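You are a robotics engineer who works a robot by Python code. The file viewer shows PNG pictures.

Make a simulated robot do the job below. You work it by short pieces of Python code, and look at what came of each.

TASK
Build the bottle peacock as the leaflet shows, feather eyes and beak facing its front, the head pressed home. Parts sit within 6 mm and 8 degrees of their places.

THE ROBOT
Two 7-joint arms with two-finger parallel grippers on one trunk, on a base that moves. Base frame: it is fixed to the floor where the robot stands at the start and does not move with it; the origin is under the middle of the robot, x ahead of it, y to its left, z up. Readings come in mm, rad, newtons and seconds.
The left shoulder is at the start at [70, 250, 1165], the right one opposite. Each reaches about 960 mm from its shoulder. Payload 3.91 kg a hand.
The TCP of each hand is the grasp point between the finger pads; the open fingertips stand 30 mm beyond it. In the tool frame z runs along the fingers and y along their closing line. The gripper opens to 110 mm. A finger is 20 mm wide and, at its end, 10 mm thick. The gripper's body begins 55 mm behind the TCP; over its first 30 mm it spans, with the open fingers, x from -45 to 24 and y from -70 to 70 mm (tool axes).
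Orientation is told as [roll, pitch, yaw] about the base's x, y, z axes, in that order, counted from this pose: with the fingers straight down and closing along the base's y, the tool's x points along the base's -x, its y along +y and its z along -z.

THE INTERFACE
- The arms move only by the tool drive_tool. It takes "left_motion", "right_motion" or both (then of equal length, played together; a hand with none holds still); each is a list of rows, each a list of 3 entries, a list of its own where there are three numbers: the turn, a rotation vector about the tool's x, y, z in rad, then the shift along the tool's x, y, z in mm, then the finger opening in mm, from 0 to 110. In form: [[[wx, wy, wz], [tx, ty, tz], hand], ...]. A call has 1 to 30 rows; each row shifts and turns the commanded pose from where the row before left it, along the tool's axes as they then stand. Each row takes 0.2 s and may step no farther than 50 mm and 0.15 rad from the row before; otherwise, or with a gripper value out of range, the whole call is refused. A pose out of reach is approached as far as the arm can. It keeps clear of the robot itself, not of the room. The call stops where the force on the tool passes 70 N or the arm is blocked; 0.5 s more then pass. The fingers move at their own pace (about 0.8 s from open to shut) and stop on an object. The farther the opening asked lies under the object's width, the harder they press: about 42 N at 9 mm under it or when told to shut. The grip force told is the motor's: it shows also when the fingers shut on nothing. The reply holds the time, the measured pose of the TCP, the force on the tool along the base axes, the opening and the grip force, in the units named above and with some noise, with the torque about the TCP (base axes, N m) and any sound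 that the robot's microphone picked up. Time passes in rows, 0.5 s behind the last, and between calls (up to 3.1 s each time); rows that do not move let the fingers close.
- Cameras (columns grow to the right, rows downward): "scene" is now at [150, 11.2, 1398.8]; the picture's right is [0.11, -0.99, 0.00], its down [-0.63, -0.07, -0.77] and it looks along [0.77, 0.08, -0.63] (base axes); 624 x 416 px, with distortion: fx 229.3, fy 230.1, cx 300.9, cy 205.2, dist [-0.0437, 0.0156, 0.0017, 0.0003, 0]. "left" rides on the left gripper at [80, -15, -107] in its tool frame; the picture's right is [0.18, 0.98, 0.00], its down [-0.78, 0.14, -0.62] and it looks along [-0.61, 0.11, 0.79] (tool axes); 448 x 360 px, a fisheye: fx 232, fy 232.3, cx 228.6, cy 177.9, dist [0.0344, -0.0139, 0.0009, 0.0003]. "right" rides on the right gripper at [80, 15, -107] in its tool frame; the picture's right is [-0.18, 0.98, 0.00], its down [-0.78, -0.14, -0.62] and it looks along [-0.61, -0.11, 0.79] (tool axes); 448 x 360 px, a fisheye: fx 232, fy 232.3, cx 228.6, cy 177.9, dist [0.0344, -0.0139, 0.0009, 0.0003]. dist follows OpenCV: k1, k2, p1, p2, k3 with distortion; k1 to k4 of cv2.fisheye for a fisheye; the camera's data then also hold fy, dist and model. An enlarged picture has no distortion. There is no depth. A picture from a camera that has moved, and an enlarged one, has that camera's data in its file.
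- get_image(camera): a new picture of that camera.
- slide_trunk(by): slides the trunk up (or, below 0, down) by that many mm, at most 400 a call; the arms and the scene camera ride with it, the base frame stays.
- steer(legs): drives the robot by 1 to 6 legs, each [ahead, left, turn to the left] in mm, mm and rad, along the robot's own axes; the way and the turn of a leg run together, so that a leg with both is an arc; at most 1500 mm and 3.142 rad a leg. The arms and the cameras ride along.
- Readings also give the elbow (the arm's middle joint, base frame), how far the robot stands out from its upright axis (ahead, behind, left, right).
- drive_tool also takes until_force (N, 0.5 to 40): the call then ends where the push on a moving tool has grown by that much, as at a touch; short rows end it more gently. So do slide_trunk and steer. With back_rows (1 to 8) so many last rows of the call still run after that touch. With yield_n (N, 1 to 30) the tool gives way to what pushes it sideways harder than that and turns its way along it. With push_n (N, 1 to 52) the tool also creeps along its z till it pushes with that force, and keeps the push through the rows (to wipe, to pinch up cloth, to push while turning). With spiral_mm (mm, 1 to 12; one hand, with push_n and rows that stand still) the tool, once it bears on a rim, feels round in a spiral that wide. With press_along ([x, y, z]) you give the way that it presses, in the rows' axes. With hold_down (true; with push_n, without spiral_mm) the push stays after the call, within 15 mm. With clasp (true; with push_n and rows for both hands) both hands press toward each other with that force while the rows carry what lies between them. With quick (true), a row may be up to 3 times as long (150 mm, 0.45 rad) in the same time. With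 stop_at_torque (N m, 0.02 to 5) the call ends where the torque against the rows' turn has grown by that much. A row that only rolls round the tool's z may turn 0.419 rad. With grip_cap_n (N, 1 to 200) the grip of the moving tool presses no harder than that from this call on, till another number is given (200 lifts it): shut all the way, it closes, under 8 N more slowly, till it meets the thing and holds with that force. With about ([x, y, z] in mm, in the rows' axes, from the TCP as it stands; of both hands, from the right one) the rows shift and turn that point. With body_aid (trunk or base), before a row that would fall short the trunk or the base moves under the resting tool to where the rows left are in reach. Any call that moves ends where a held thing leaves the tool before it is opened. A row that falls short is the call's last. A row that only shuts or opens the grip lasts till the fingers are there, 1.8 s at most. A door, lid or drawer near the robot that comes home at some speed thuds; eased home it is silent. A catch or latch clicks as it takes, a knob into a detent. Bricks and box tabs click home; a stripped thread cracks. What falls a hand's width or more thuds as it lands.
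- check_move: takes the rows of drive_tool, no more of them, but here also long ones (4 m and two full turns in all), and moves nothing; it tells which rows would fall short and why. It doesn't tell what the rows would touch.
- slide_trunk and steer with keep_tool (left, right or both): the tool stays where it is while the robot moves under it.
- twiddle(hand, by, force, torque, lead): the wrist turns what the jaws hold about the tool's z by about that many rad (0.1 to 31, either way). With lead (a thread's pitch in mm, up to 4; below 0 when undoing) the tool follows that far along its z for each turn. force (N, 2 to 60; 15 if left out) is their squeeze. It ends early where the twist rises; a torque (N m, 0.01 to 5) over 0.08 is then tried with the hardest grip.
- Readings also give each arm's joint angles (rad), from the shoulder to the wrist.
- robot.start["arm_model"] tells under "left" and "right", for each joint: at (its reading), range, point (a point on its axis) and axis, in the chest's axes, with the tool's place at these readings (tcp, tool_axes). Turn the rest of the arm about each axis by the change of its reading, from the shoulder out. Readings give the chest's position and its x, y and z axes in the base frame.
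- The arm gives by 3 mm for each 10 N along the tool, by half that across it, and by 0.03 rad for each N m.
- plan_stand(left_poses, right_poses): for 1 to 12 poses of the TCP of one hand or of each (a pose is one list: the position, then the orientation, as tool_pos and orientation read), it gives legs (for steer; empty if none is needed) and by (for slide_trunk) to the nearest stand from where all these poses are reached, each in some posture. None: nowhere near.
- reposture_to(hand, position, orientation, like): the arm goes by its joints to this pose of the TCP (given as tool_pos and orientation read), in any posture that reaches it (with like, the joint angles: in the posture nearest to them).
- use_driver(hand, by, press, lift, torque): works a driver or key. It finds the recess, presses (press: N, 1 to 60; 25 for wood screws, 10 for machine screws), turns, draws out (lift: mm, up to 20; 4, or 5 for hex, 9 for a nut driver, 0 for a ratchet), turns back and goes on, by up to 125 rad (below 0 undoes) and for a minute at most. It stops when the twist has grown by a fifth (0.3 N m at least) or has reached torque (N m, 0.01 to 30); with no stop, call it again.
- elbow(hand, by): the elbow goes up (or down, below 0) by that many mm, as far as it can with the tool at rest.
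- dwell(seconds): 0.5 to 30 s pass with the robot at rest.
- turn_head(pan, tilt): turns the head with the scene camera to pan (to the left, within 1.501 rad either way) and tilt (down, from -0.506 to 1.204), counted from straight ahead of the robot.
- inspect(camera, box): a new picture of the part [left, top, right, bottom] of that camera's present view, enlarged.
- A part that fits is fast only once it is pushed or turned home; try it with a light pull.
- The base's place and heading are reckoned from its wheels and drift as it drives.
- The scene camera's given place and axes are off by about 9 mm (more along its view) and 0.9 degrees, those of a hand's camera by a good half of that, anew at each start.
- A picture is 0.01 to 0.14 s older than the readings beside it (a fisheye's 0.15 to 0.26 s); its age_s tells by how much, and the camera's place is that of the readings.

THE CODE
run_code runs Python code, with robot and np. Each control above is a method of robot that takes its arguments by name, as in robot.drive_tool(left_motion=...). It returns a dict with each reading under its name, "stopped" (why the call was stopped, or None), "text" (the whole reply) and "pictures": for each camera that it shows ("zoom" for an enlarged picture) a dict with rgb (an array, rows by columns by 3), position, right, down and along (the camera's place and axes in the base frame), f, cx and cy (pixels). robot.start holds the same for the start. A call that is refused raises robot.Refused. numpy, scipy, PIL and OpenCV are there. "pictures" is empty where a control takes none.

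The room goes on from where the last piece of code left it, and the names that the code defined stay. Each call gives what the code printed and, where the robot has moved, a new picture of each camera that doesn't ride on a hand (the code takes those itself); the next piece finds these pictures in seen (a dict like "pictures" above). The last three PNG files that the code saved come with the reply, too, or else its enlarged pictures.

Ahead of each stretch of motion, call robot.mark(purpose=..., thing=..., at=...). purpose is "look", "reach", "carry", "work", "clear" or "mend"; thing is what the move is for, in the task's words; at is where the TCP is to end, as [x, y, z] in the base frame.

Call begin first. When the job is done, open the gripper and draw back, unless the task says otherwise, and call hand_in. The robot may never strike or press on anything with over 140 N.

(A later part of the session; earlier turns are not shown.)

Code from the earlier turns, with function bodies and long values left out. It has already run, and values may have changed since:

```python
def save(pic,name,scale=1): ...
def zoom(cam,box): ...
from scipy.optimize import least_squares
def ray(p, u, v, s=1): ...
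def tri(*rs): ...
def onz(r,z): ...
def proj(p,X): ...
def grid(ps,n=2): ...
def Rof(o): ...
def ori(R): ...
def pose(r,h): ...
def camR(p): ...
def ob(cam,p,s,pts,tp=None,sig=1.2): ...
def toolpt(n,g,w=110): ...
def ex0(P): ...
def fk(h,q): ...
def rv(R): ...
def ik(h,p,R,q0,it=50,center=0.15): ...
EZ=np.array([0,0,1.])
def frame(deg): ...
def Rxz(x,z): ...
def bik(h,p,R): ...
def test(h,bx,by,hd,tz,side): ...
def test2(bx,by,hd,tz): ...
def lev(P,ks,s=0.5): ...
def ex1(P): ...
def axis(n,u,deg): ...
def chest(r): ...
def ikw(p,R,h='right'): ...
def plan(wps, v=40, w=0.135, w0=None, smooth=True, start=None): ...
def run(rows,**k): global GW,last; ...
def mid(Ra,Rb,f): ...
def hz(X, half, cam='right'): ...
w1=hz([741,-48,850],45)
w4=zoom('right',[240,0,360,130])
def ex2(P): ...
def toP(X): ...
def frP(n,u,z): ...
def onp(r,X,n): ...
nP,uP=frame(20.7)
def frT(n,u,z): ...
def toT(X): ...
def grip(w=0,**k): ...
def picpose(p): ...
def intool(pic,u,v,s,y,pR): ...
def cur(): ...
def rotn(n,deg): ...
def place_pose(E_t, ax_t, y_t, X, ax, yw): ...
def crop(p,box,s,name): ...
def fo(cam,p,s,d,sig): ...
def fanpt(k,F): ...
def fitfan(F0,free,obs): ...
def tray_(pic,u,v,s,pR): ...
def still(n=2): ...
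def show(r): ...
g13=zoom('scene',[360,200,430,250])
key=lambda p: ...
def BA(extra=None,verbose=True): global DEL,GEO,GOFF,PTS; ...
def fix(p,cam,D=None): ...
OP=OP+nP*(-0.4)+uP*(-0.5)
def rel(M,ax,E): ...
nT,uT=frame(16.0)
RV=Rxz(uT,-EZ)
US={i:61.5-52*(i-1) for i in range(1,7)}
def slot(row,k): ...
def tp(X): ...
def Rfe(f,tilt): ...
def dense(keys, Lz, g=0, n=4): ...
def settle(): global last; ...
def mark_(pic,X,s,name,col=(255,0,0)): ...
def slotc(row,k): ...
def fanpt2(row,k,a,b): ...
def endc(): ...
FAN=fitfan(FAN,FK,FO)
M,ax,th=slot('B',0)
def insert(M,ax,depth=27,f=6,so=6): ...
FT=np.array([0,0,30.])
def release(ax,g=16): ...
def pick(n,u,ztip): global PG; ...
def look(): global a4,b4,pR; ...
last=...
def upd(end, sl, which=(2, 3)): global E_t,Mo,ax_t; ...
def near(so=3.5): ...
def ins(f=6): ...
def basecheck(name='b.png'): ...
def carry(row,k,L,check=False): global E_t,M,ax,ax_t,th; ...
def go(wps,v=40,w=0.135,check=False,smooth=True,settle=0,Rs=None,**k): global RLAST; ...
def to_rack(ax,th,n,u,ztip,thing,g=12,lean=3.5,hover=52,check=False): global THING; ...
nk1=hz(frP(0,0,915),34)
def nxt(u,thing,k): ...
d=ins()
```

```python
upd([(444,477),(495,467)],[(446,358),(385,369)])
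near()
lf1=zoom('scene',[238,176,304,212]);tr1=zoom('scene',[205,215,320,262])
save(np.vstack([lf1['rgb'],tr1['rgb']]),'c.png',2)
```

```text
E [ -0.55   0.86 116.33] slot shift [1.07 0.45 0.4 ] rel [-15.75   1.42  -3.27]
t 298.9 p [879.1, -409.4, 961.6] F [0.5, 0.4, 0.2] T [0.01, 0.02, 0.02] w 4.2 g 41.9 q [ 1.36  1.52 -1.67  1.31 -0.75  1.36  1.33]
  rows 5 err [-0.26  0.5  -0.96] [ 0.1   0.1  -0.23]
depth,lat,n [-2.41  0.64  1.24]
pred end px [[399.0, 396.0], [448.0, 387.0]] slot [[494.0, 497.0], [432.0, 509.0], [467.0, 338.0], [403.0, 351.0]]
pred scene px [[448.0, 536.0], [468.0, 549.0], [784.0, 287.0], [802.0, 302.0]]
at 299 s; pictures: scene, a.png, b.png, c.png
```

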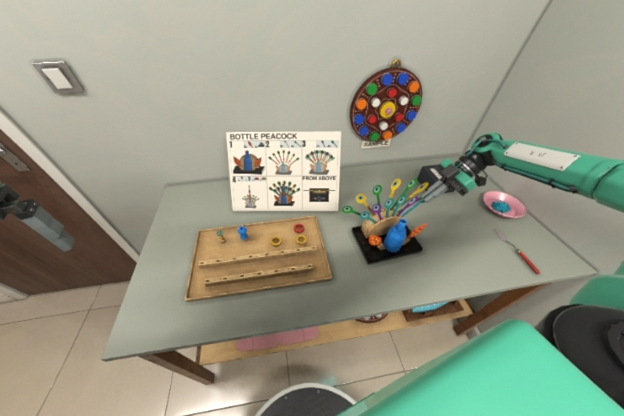

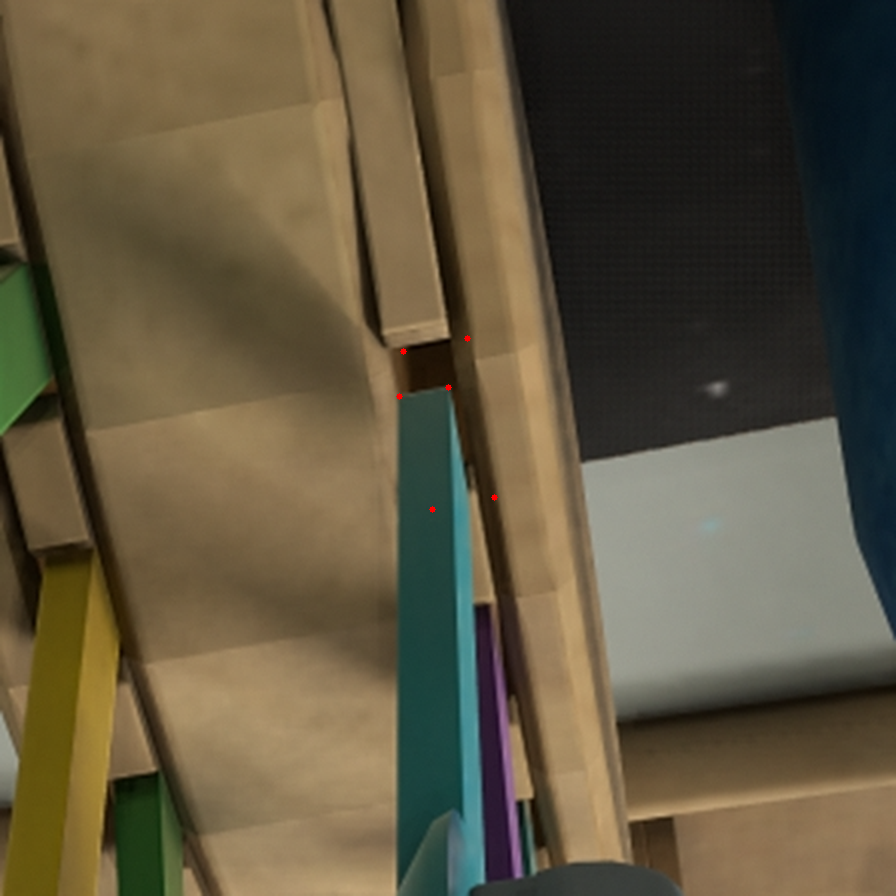

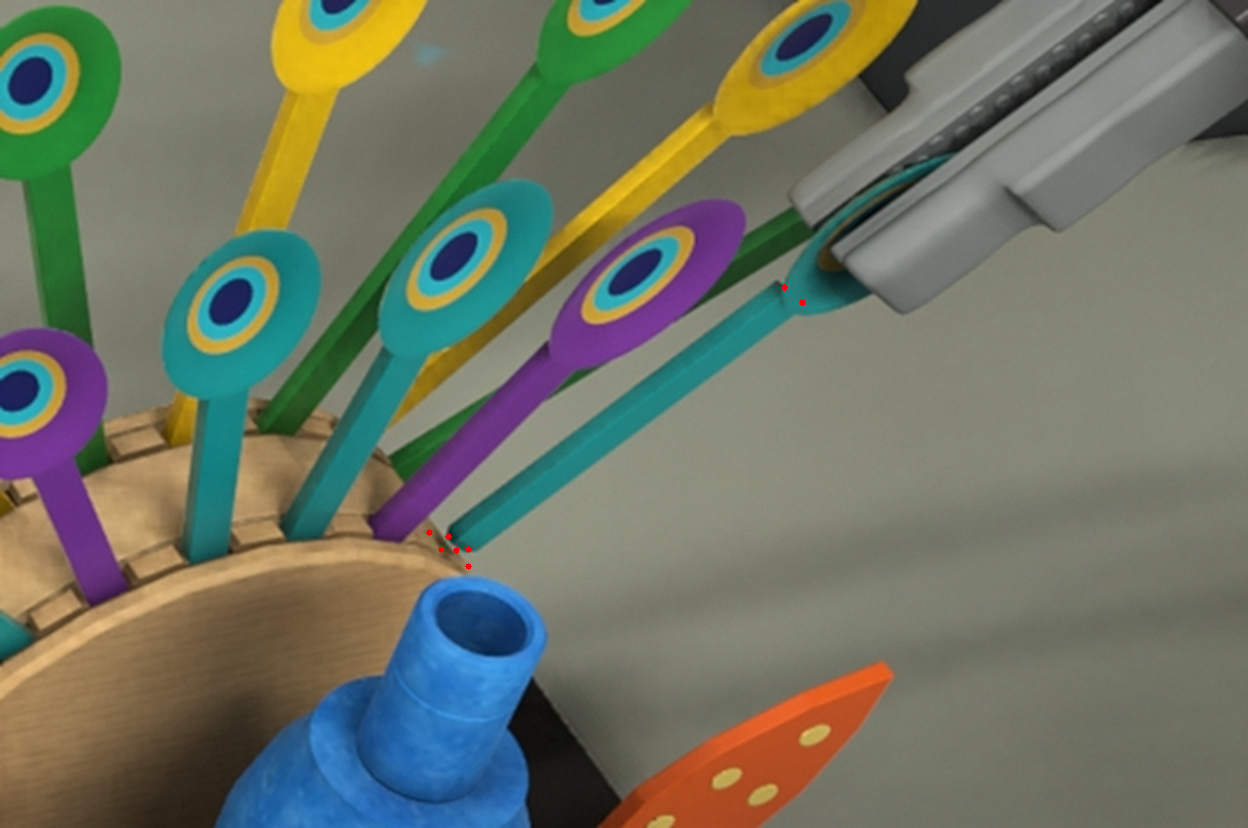

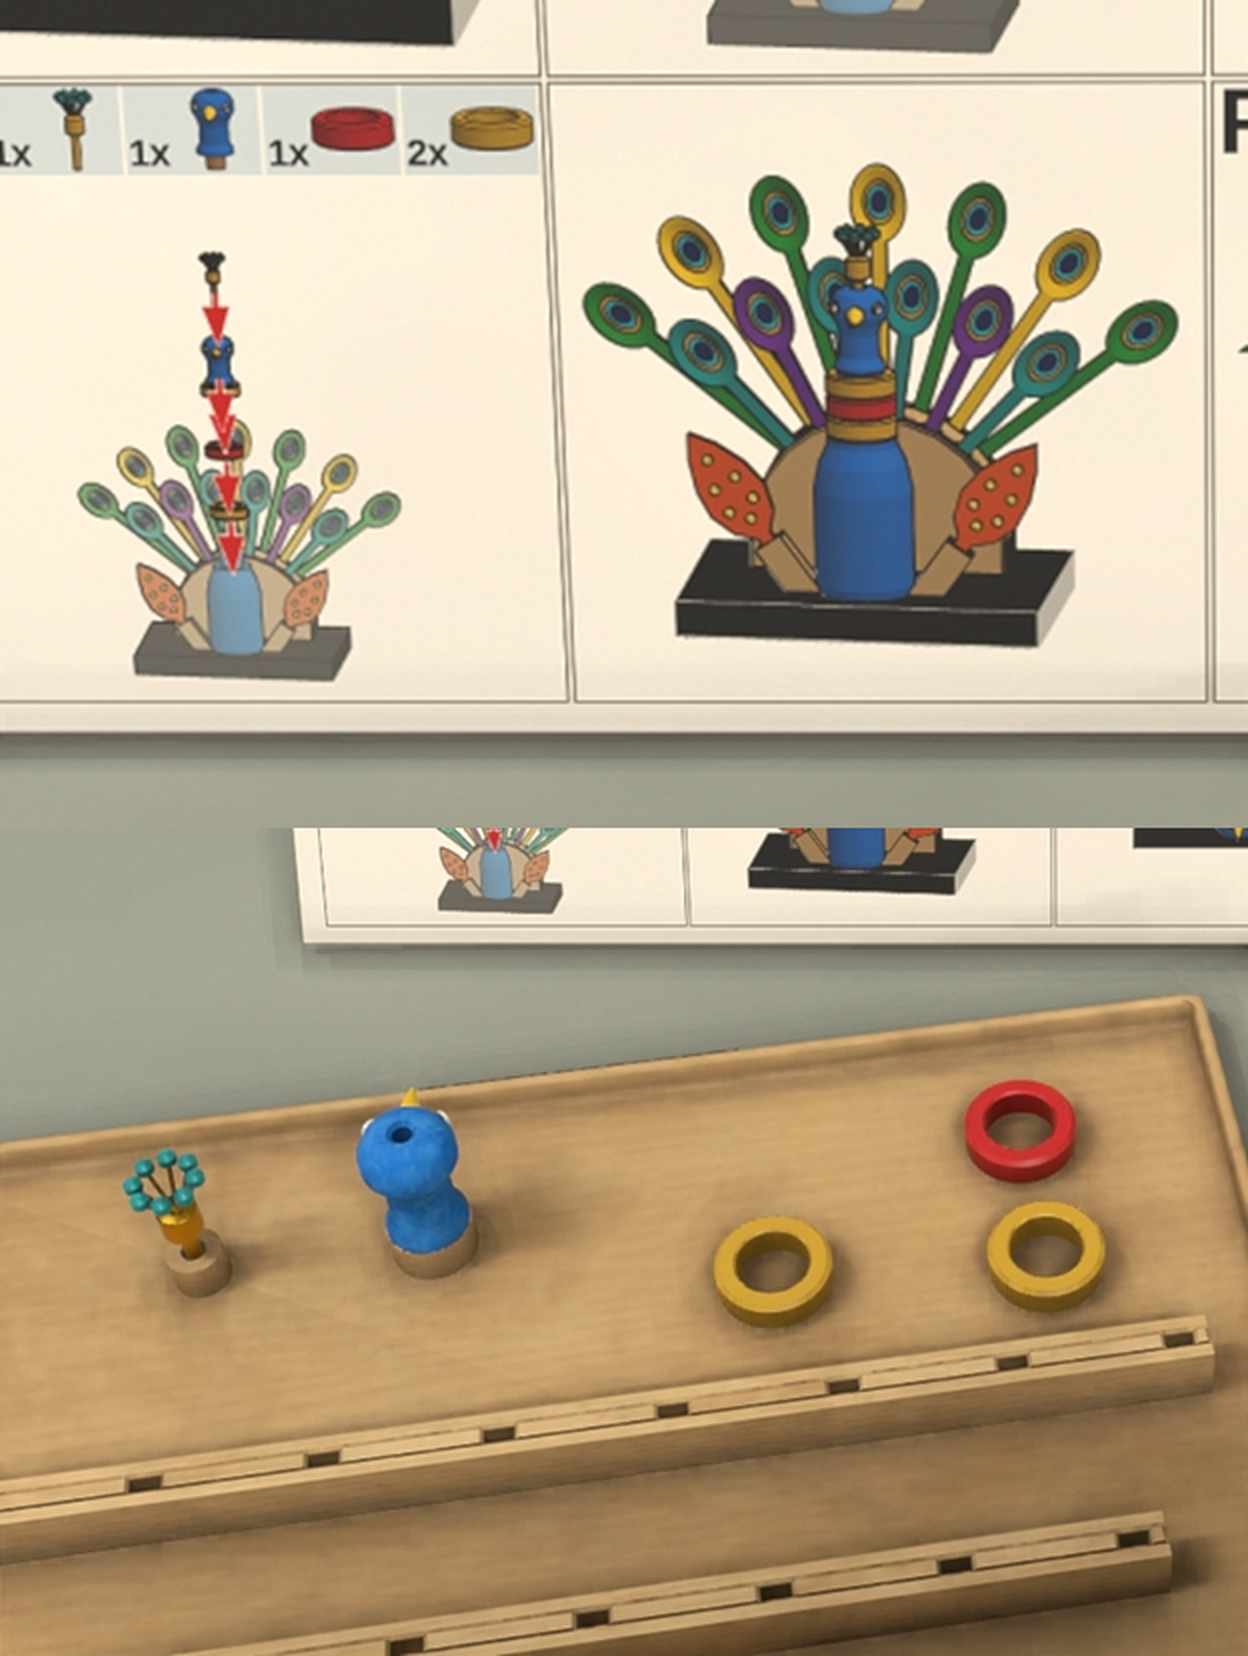

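```python
upd(None,[(446,320),(383,332)])
d=ins()
TR=fix(tr1,'scene');W4=fix(w4,'right');NK=fix(nk1,'right');G13=fix(g13,'scene')
RING={}
for k,a,b in (('A',(1046,421),(251,737)),('B',(773,436),(242,209)),('R',(1020,296),(516,683))):
    X,e=tri(ray(TR,*a,2),ray(W4,*b,2.5));RING[k]=X;print(k,toT(X),e)
zt=795.3
W1=fix(w1,'right')
def circ(pic,pts,s,z):
    P=np.array([onz(ray(pic,*uv,s),z)[:2] for uv in pts]);A=np.c_[2*P,np.ones(len(P))];c=np.linalg.lstsq(A,(P**2).sum(1),rcond=None)[0]
    r=np.sqrt(c[2]+c[0]**2+c[1]**2);return np.r_[c[:2],z],round(2*r,2),np.abs(np.linalg.norm(P-c[:2],axis=1)-r).max().round(2)
c,D,e=circ(W1,[(771,230),(965,8),(945,421),(830,65),(820,365)],2.5,zt-1);print('ring outer',toT(c),D,e)
c,D,e=circ(W1,[(841,215),(960,84),(1075,200),(950,340)],2.5,zt-1);print('ring inner',toT(c),D,e)
X,e=tri(ray(NK,420,386,2),ray(G13,944,430,2.5));print('neck',toP(X),e);zn=X[2]
c,D,e=circ(NK,[(311,400),(425,287),(529,378),(412,486),(345,317),(497,452)],2,zn);print('neck outer',toP(c),D,e)
c,D,e=circ(NK,[(337,400),(420,320),(494,385),(412,468)],2,zn-1);print('neck inner',toP(c),D,e)
for z in (893,896,899): c,D,e=circ(NK,[(212,660),(365,806),(536,640),(255,765),(490,755)],2,z);print('shoulder',toP(c),D,e)
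for z in (893,896,899): c,D,e=circ(G13,[(735,575),(895,698),(1001,630),(800,660)],2.5,z);print('shoulder sc',toP(c),D,e)
```

```text
E [ -0.55   0.86 116.33] slot shift [ 1.17 -1.12 -0.99] rel [-2.41  2.14  0.06]
t 301.5 p [872.7, -390.7, 936.8] F [1.3, 0.8, 1.5] T [0.18, 0.06, 0.01] w 4.2 g 42.0 q [ 1.31  1.5  -1.69  1.34 -0.73  1.29  1.32]
  >> ["stopped in row 9 (right hand): the force on the tool changed by as much as was asked; the commanded pose now lies on the row's line, as far along as t"]
  rows 9 err [ 0.32 -1.33  3.1 ] [ 0.59  0.2  -0.5 ]
depth,lat,n [26.77  2.31  0.54]
A [ 743.86 -215.81  795.2 ] [1.3, 1.3]
B [ 751.87 -128.25  796.15] [1.1, 1.1]
R [ 795.97 -215.27  795.7 ] [1.1, 1.1]
ring outer [ 744.34 -216.28  794.3 ] 38.95 0.34
ring inner [ 744.39 -215.92  794.3 ] 24.02 0.03
neck [  0.38   0.11 929.46] [0.1, 0.1]
neck outer [  0.49   0.22 929.46] 20.78 0.25
neck inner [  0.71   0.11 928.46] 15.19 0.01
shoulder [  0.92   1.34 893.  ] 37.48 0.17
shoulder [  1.57   3.38 896.  ] 36.95 0.17
shoulder [  2.22   5.41 899.  ] 36.43 0.17
shoulder sc [ -0.65   0.64 893.  ] 38.0 0.56
shoulder sc [ -2.57   2.76 896.  ] 37.8 0.56
shoulder sc [ -4.49   4.87 899.  ] 37.59 0.56
at 301 s; pictures: scene
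```

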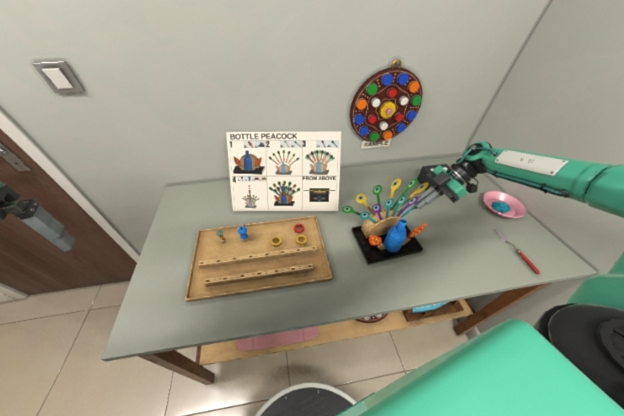

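```python
OP=OP+nP*0.4+uP*0.1;FAN['nB']-=0.4;FAN['nF']-=0.4;FAN['u0']-=0.1
release(ax,12)
THING='gold ring'
tgt=RING['B']*[1,1,0]+EZ*787.3
robot.mark(purpose='reach',thing=THING,at=(tgt+EZ*30).tolist())
p,R=cur();R=RLAST;F0=p+R@FT;F1=F0+ax*50-nP*1;q=toP(F1)
k2=frP(15,q[1]*0.6+15,1012);km=frP(22,170,1012);k4=tgt+EZ*50;k3=km+(k4-km)*.75;k3[2]=915
w2=dense([(F1,1,th,40),(k2,.8,th*.6,34),(km,.42,th*.15,44),(k3,.1,0,42),(k4,0,0,26)],FT)
w2=[(a,b,12+(54-12)*np.clip((i-8)/6,0,1),v) for i,(a,b,_,v) in enumerate(w2)]
wp=[(F1-R@FT,R,12,20)]+w2
go(wp,w=0.147,Rs=R,check=True)
go(wp,w=0.147,Rs=R,settle=1)
print('elbow',toP(last['right_elbow']),'wrist',toP(cur()[0]+EZ*190))
r1_=hz(RING['B'],40);save(r1_,'a.png',2);basecheck()
```

```text
t 302.0 p [873.2, -391.0, 936.4] F [0.5, 0.2, 0.4] T [0.0, -0.02, -0.02] w 12.3 g 0.0 q [ 1.32  1.5  -1.69  1.34 -0.74  1.3   1.32]
27 every row is in reach
t 308.5 p [755.5, 84.3, 868.5] F [0.2, 0.0, 0.4] T [-0.03, -0.01, 0.02] w 54.3 g 0.1 q [ 1.35  0.52 -1.68  1.52 -1.76  1.35 -0.28]
  rows 28 err [-1.55  0.97  0.45] [-0.26  0.17 -0.32]
elbow [ -33.46   46.85 1147.6 ] wrist [ 118.52  377.62 1057.75]
dFL [0.01 0.36 0.  ] dML [-0.09  0.11  0.  ] dFR [-0.17 -0.16  0.  ]
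at 309 s; pictures: scene, a.png, b.png
```

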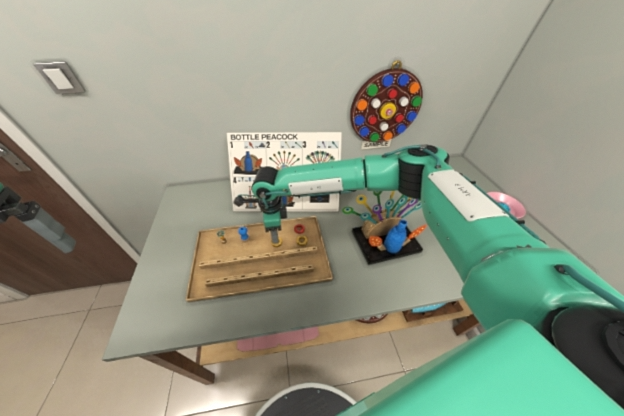

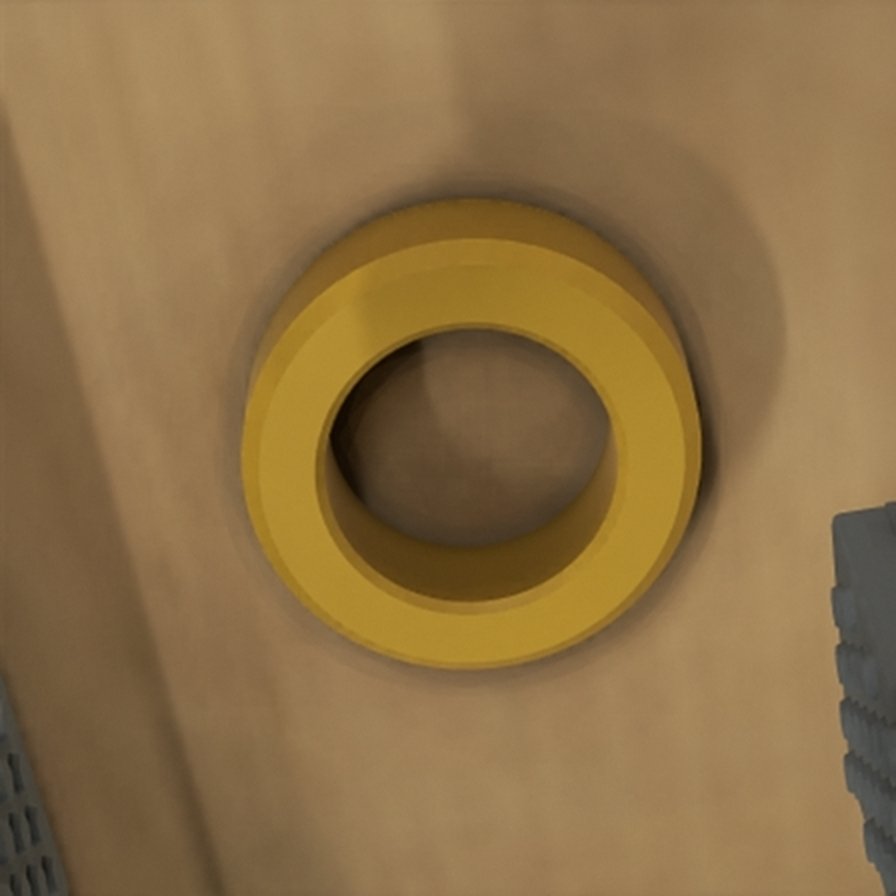

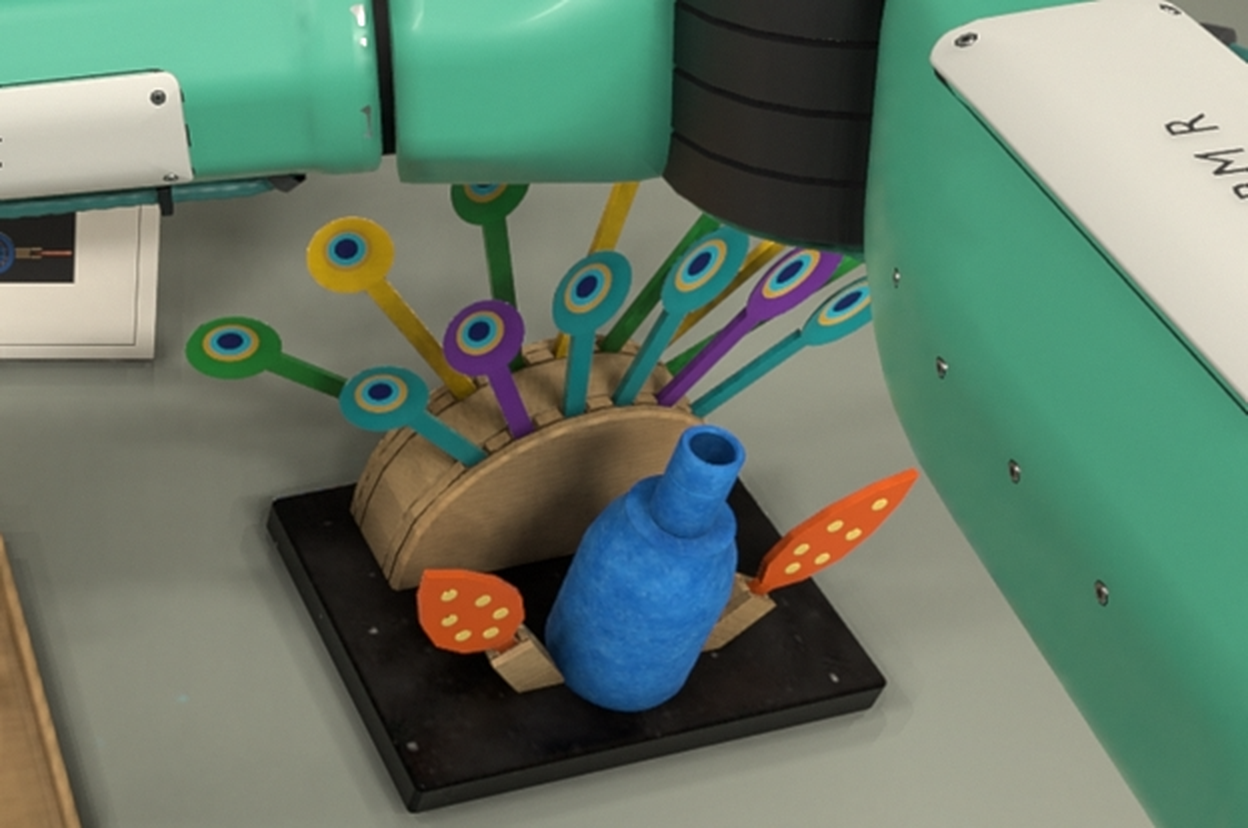

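```python
RR=fix(r1_,'right')
c,D,e=circ(RR,[(259,460),(686,455),(470,265),(470,662)],2,795.7);print(toT(c),D,e)
c2,D,e=circ(RR,[(316,465),(627,462),(470,322),(470,614)],2,795.7);print(toT(c2),D,e)
pg=(c+c2)/2*[1,1,0]+EZ*817.5
go([(pg+EZ*16,RV,52,20),(pg,RV,50,9)],settle=1)
robot_r=run([[[0,0,0],[0,0,0],0]],grip_cap_n=22)
PG=cur();print(toT(PG[0]),'elbow',toP(last['right_elbow']))
r2_=hz(tp([0,0,25]),55);save(r2_,'a.png',2)
```

```text
[ 754.2  -129.44  795.7 ] 34.92 0.04
[ 754.14 -129.39  795.7 ] 25.58 0.04
t 310.0 p [760.4, 82.1, 817.0] F [-0.7, -0.8, -0.1] T [0.0, 0.04, -0.01] w 50.4 g 0.2 q [ 1.28  0.5  -1.7   1.45 -1.81  1.27 -0.32]
  rows 6 err [-0.37 -0.59 -0.59] [-0.16  0.1   0.08]
t 311.0 p [760.6, 81.8, 817.9] F [0.1, 0.0, -1.2] T [-0.02, 0.0, -0.04] w 37.9 g 20.6 q [ 1.28  0.5  -1.7   1.46 -1.81  1.27 -0.31]
[ 754.08 -130.43  817.06] elbow [ -38.96   51.82 1121.2 ]
at 311 s; pictures: scene, a.png
```

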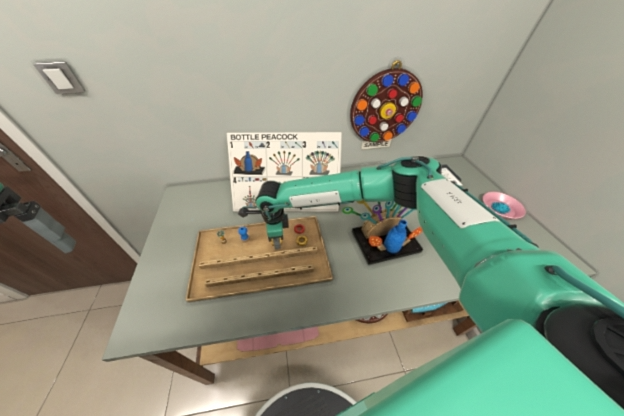

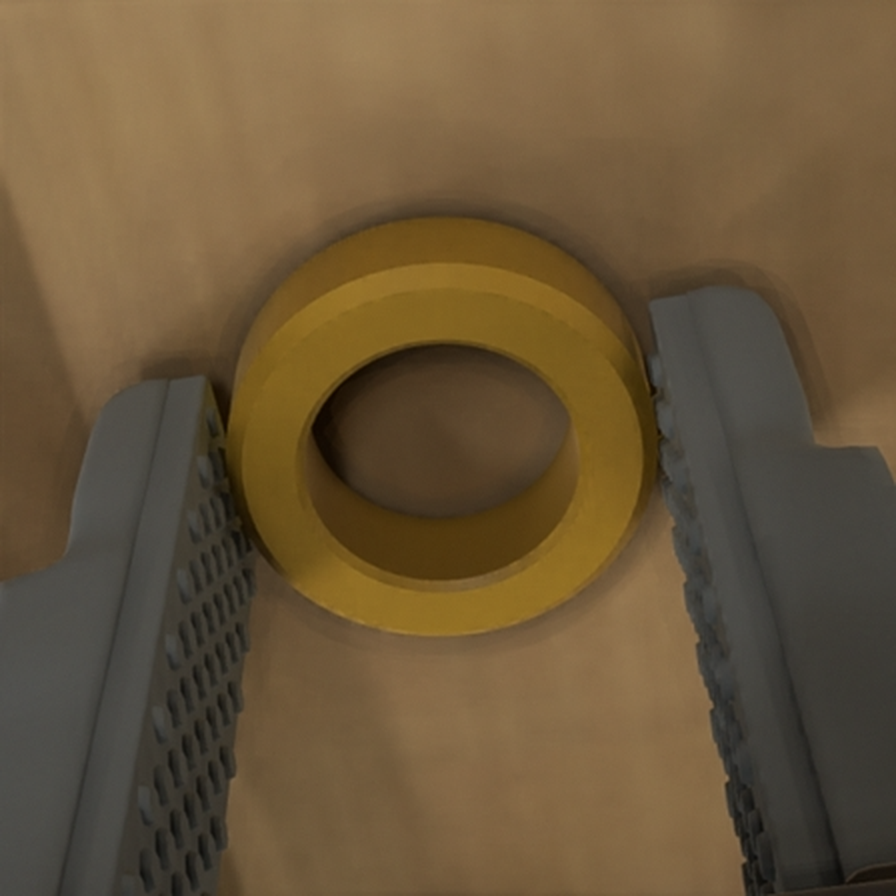

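```python
def circ_t(pic,pts,s,z):
    pR=picpose(pic);F=fix(pic,'right')
    P=np.array([onz(tray_(F,*uv,s,pR),z)[:2] for uv in pts]);A=np.c_[2*P,np.ones(len(P))];c=np.linalg.lstsq(A,(P**2).sum(1),rcond=None)[0]
    r=np.sqrt(c[2]+c[0]**2+c[1]**2);return np.r_[c[:2],z],round(2*r,2),np.abs(np.linalg.norm(P-c[:2],axis=1)-r).max().round(2)
print(circ_t(r2_,[(243,465),(643,460),(440,288),(442,632)],2,21.5),circ_t(r2_,[(296,465),(588,460),(440,339),(442,592)],2,21.5))
RN=Rxz(-nP,-EZ)
def Ry(f): return rotn(EZ,f)@RV
ZN=929.3
robot.mark(purpose='carry',thing='gold ring',at=frP(0,0,925).tolist())
p,R=cur()
wp=[(p+EZ*35,RV,0,20),(frT(725,-175,935),Ry(28),0),(frP(5,170,990),Ry(70),0),(frP(0,25,995),Ry(92),0,36),(frP(0,0,ZN+32.5+13),RN,0,14)]
go(wp,check=True)
go(wp);settle()
r3_=hz(frP(0,0,ZN+8),55);s5=hz(frP(0,0,ZN+10),22,'scene');c1=robot.get_image(camera='right')['pictures']['right']
save(r3_,'a.png',2);save(s5,'b.png',2);save(c1,'c.png',2)
```

```text
(array([ 1.34,  0.16, 21.5 ]), np.float64(34.93), np.float64(0.01)) (array([ 1.35,  0.09, 21.5 ]), np.float64(25.64), np.float64(0.05))
19 every row is in reach
t 316.0 p [780.1, -310.1, 973.2] F [-1.2, 0.0, 0.3] T [0.01, 0.01, 0.0] w 37.9 g 20.4 q [ 1.48  1.52 -1.64  2.03 -1.65  1.42 -2.46]
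  rows 19 err [ 2.82  0.34 -1.03] [ 0.08 -0.11  0.25]
settled after 1
at 317 s; pictures: scene, a.png, b.png, c.png
```

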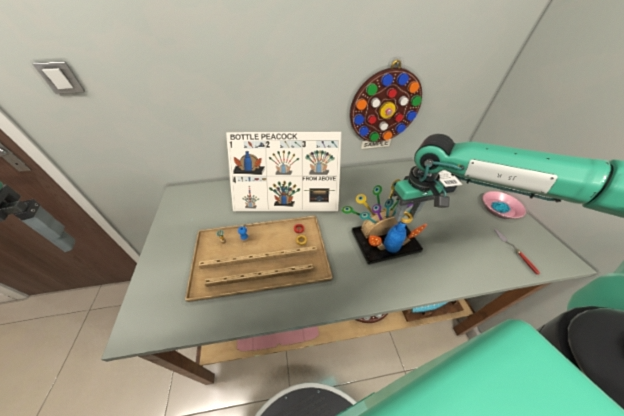

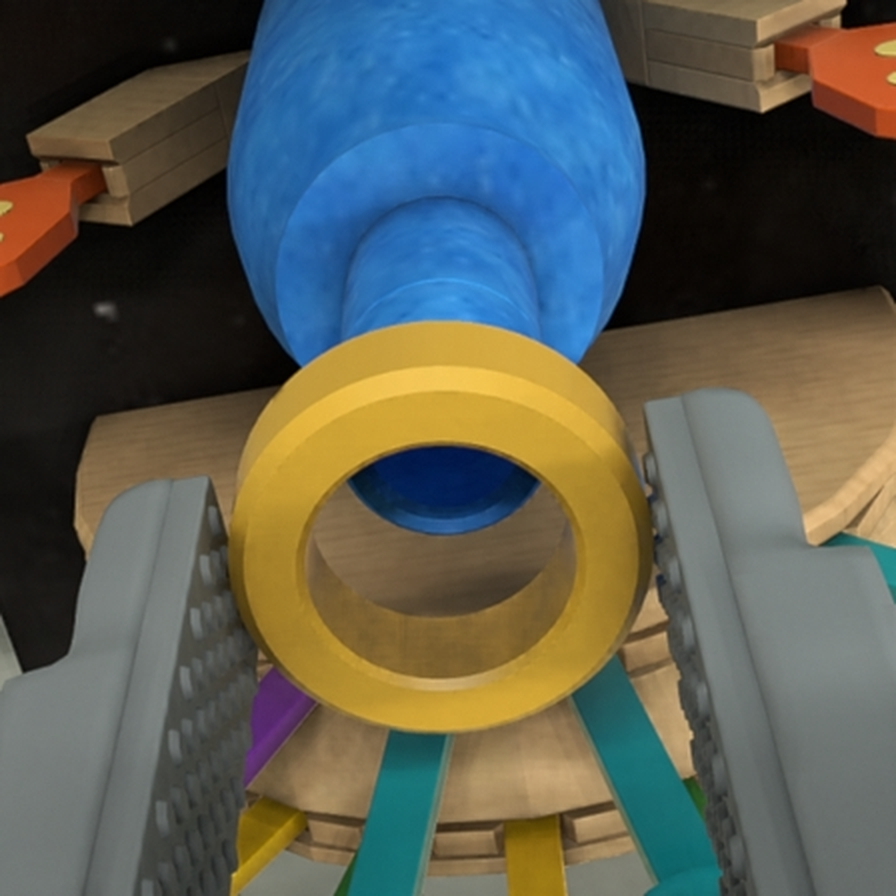

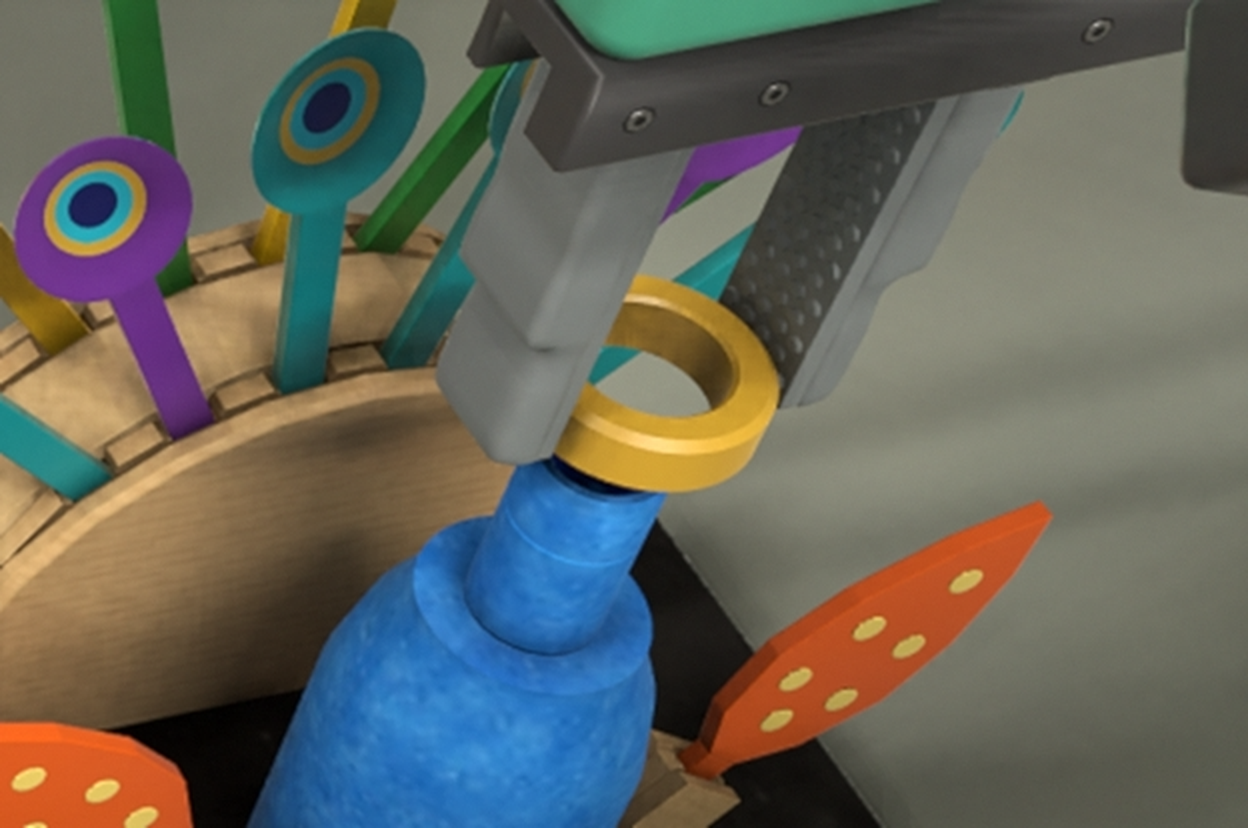

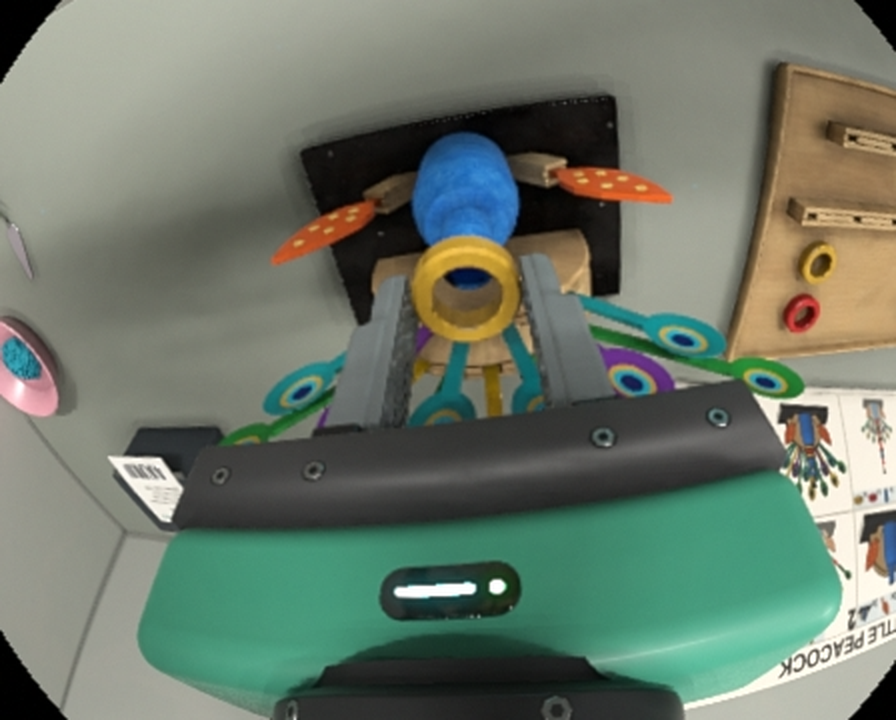

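```python
R3=fix(r3_,'right');S5=fix(s5,'scene');C1=fix(c1,'right');pR=picpose(r3_)
ct,D,e=circ_t(r3_,[(246,565),(644,558),(441,391),(444,729)],2,21.5);print(ct,D,e)
cs_,D,e=circ(R3,[(276,290),(435,123),(605,260),(325,165),(560,172)],2,892.3);print('shoulder',toP(cs_),D,e)
P=np.array([onz(ray(R3,*uv,2),ZN) for uv in [(350,483),(395,522),(447,534),(500,522),(540,487)]])
cn=least_squares(lambda c:np.linalg.norm(P[:,:2]-c,axis=1)-10.45,OP[:2]).x;print('neck',toP(np.r_[cn,0]))
print('ring now',toP(pR[0]+pR[1]@ct))
X,e=tri(ray(C1,632,380,2),ray(S5,95,205,2));print('F1 eye',toP(X),e)
for uv in ((95,205),(327,107)):
    q=toP(onp(ray(S5,*uv,2),frP(59,0,0),nP));print(q,np.hypot(q[1],q[2]-FAN['zc']),np.degrees(np.arctan2(q[1],q[2]-FAN['zc'])))
print('ring sc',[toP(onz(ray(S5,*uv,2),pR[0][2]-21.5)) for uv in ((680,440),(772,385))])
```

```text
[ 1.31  0.42 21.5 ] 34.99 0.12
shoulder [  0.68   0.27 892.3 ] 37.92 0.23
neck [0.94 0.4  0.  ]
ring now [  1.52  -0.38 952.25]
F1 eye [ 58.84  61.89 942.61] [0.2, 0.2]
[ 59.    61.87 942.76] 139.5860187965852 26.30876360202699
[ 59.    23.78 956.32] 140.70842163463186 9.728862582653298
ring sc [array([-16.35,   4.1 , 952.25]), array([ -9.8 , -15.82, 952.25])]
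at 317 s; pictures: none, as the robot has not moved
```

```python
def lower(c,ct,zb,hb,f=5):
    # c: neck axis, ct: ring centre in tool, zb: seat height, hb: ring bottom below TCP
    pxy=np.r_[c[:2],0]-RN@np.r_[ct[:2],0]
    go([(pxy+EZ*(ZN+hb+6),RN,0,4),(pxy+EZ*(zb+hb+4),RN,0,5),(pxy+EZ*(zb+hb-3.5),RN,0,2)],until_force=f,smooth=False)
    print('ring bottom',cur()[0][2]-hb,toP(tp(ct)))
lower((cs_[:2]+cn)/2,ct,892.3,32.4)
s5=hz(frP(0,0,ZN),26,'scene');save(s5,'b.png',2)
```

```text
t 320.1 p [779.3, -309.5, 924.3] F [0.4, 0.2, -0.3] T [0.05, 0.02, -0.03] w 37.9 g 20.5 q [ 1.39  1.49 -1.68  2.   -1.71  1.3  -2.44]
  >> ["stopped in row 14 (right hand): the force on the tool changed by as much as was asked; the commanded pose now lies on the row's line, as far along as "]
  rows 14 err [-0.65 -0.42  3.56] [ 0.14 -0.09  0.31]
ring bottom 892.3612420265471 [  0.1    0.2  903.26]
at 320 s; pictures: scene, b.png
```

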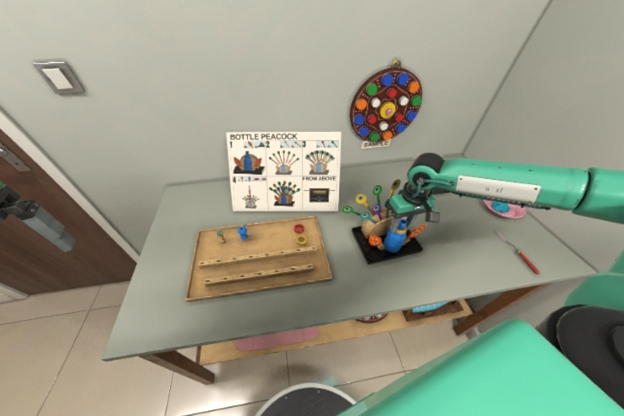

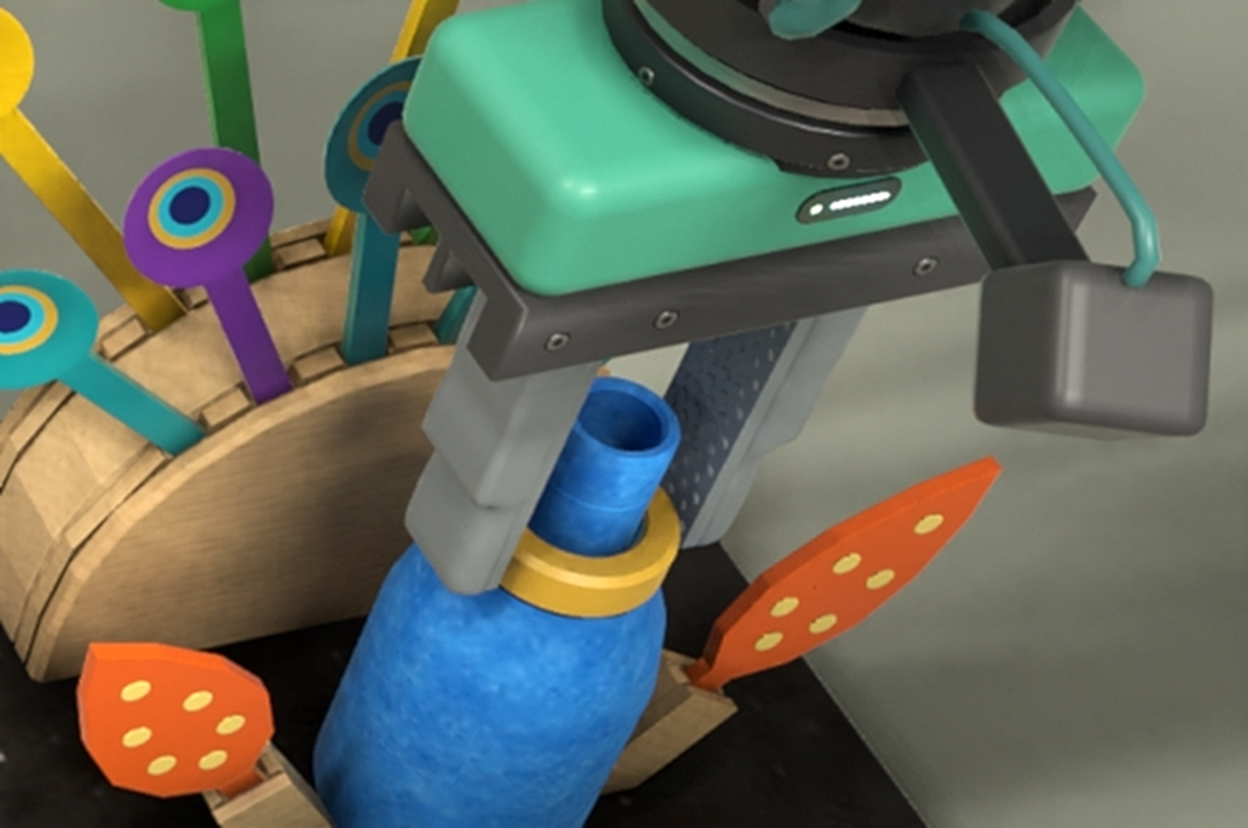

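```python
print(cur()); print({k:v for k,v in last.items() if k not in('pictures','text')})
print(RING)
p=robot.get_image(camera='right')['pictures']['right']; save(p,'r.png',2)
```

```text
(array([ 780.52, -309.95,  924.76]), array([[-0.93, -0.36,  0.  ],
       [-0.36,  0.93,  0.  ],
       [-0.  ,  0.  , -1.  ]]))
{'stopped': "stopped in row 14 (right hand): the force on the tool changed by as much as was asked; the commanded pose now lies on the row's line, as far along as the tool got", 'time': 320.1, 'left_tool_pos': [419.3, 354.6, 1203.1], 'left_orientation': [-0.002, 0.002, 0.534], 'left_ft_force': [-0.6, -0.1, -1.0], 'left_torque': [0.01, 0.0, 0.0], 'left_width': 110.0, 'left_grip_force': 0.0, 'left_joint angles': [1.555, 0.958, -1.059, 2.061, 1.813, -2.009, 1.155], 'left_elbow': [136.3, 529.6, 1234.2], 'right_tool_pos': [779.3, -309.5, 924.3], 'right_orientation': [0.003, 0.001, 0.366], 'right_ft_force': [0.4, 0.2, -0.3], 'right_torque': [0.05, 0.02, -0.03], 'right_width': 37.9, 'right_grip_force': 20.5, 'right_joint angles': [1.388, 1.491, -1.684, 2.0, -1.712, 1.304, -2.445], 'right_elbow': [584.7, -613.9, 1216.2], "right joints allow a turn about the tool's z of": [5.411, -0.524], 'trunk travel left (down, up)': [-662.0, 278.0], 'robot x, y, heading': [151.6, -117.7, 0.538], 'stands out': [523.0, 290.0, 648.0, 719.0], 'chest position': [157.9, -115.7, 1226.2], 'chest axes': [[0.8604, 0.5096, -0.0029], [-0.5096, 0.8604, 0.0006], [0.0028, 0.0009, 1.0]], 'head pan, tilt': [-0.4, 0.801], 'stopped in row 14 (right hand)': "the force on the tool changed by as much as was asked; the commanded pose now lies on the row's line, as far along as the tool got"}
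{'A': array([774.53,  -2.42, 795.2 ]), 'B': array([758.1 ,  83.96, 796.15]), 'R': array([824.47,  12.47, 795.7 ])}
at 320 s; pictures: r.png
```

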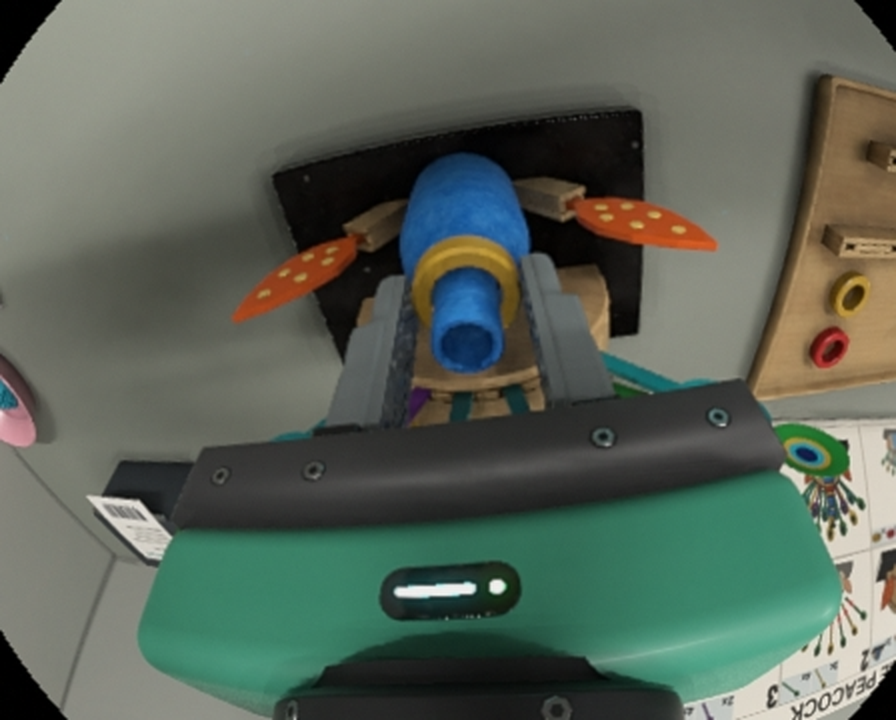

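```python
RT=Rxz(-nT,-EZ)
for nm in 'RA':
  for R_,l in((RT,'T'),(RN,'N')):
    for dz in (50,0):
        p=RING[nm].copy();p[2]=817.5+dz
        q,e,m,el=ikw(p,R_);print(nm,l,dz,q,e,m,toP(el).round(0),toP(p).round(0))
s=robot.get_image(camera='scene')['pictures']['scene'];save(s,'s.png',2)
```

```text
R T 50 [ 1.25  0.67 -1.53  1.47 -1.81  1.4  -2.07] 0.0 0.61 [ -58.   -8. 1126.] [156. 286. 868.]
R T 0 [ 1.19  0.64 -1.55  1.41 -1.84  1.32 -2.09] 0.0 0.68 [ -61.    1. 1103.] [156. 286. 818.]
R N 50 [ 1.26  0.67 -1.53  1.47 -1.8   1.4  -2.15] 0.0 0.61 [ -58.   -8. 1126.] [156. 286. 868.]
R N 0 [ 1.19  0.64 -1.55  1.41 -1.84  1.32 -2.17] 0.0 0.69 [ -60.    1. 1104.] [156. 286. 818.]
A T 50 [ 1.23  0.73 -1.53  1.66 -1.84  1.41 -1.94] 0.0 0.6 [ -71.  -30. 1123.] [104. 290. 868.]
A T 0 [ 1.17  0.7  -1.56  1.59 -1.89  1.33 -1.95] 0.0 0.68 [ -73.  -22. 1101.] [104. 290. 818.]
A N 50 [ 1.23  0.73 -1.54  1.66 -1.84  1.4  -2.02] 0.0 0.6 [ -71.  -30. 1124.] [104. 290. 868.]
A N 0 [ 1.17  0.7  -1.57  1.59 -1.89  1.33 -2.04] 0.0 0.68 [ -73.  -22. 1102.] [104. 290. 818.]
at 320 s; pictures: s.png
```

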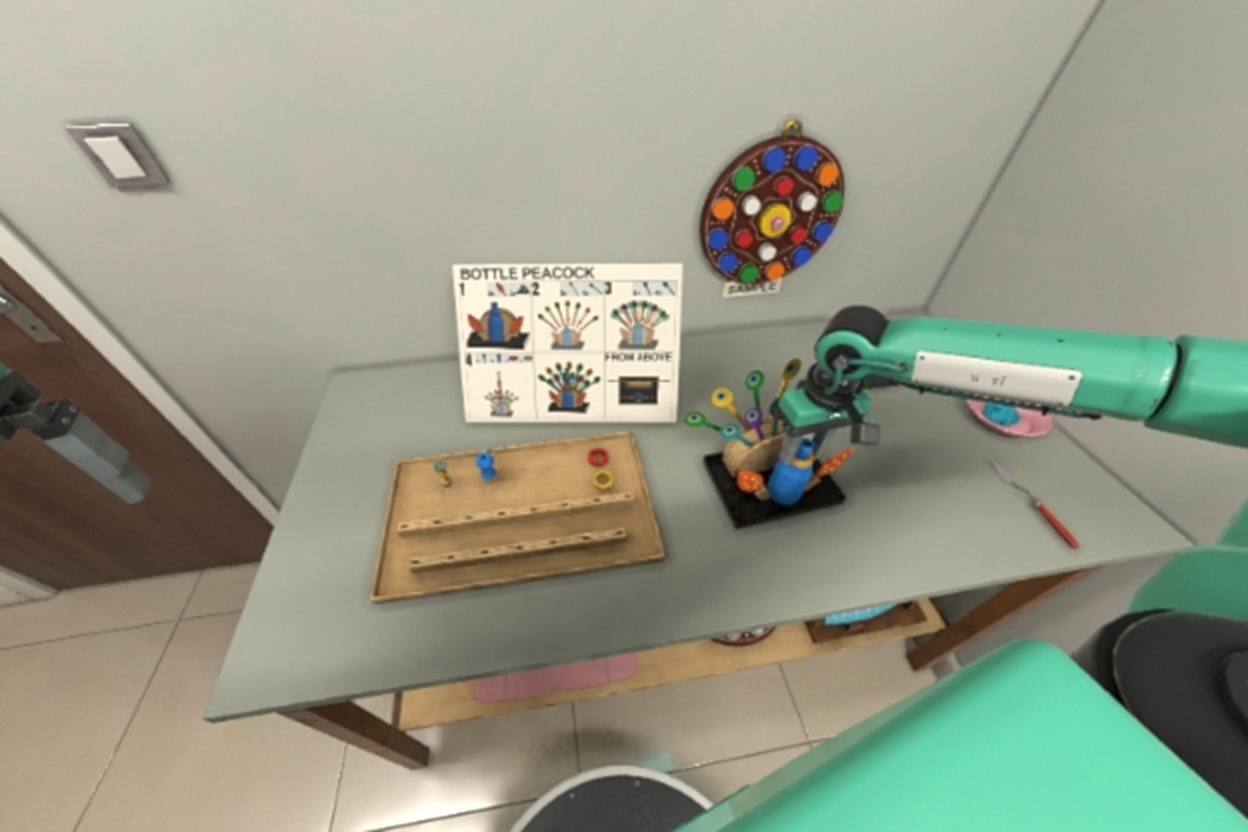

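```python
a=zoom('scene',[228,174,272,212]);save(a,'a.png',1)
b=zoom('scene',[264,174,308,212]);save(b,'b.png',1)
c=zoom('scene',[205,215,320,255]);save(c,'c.png',1)
```

```text
at 320 s; pictures: a.png, b.png, c.png
```

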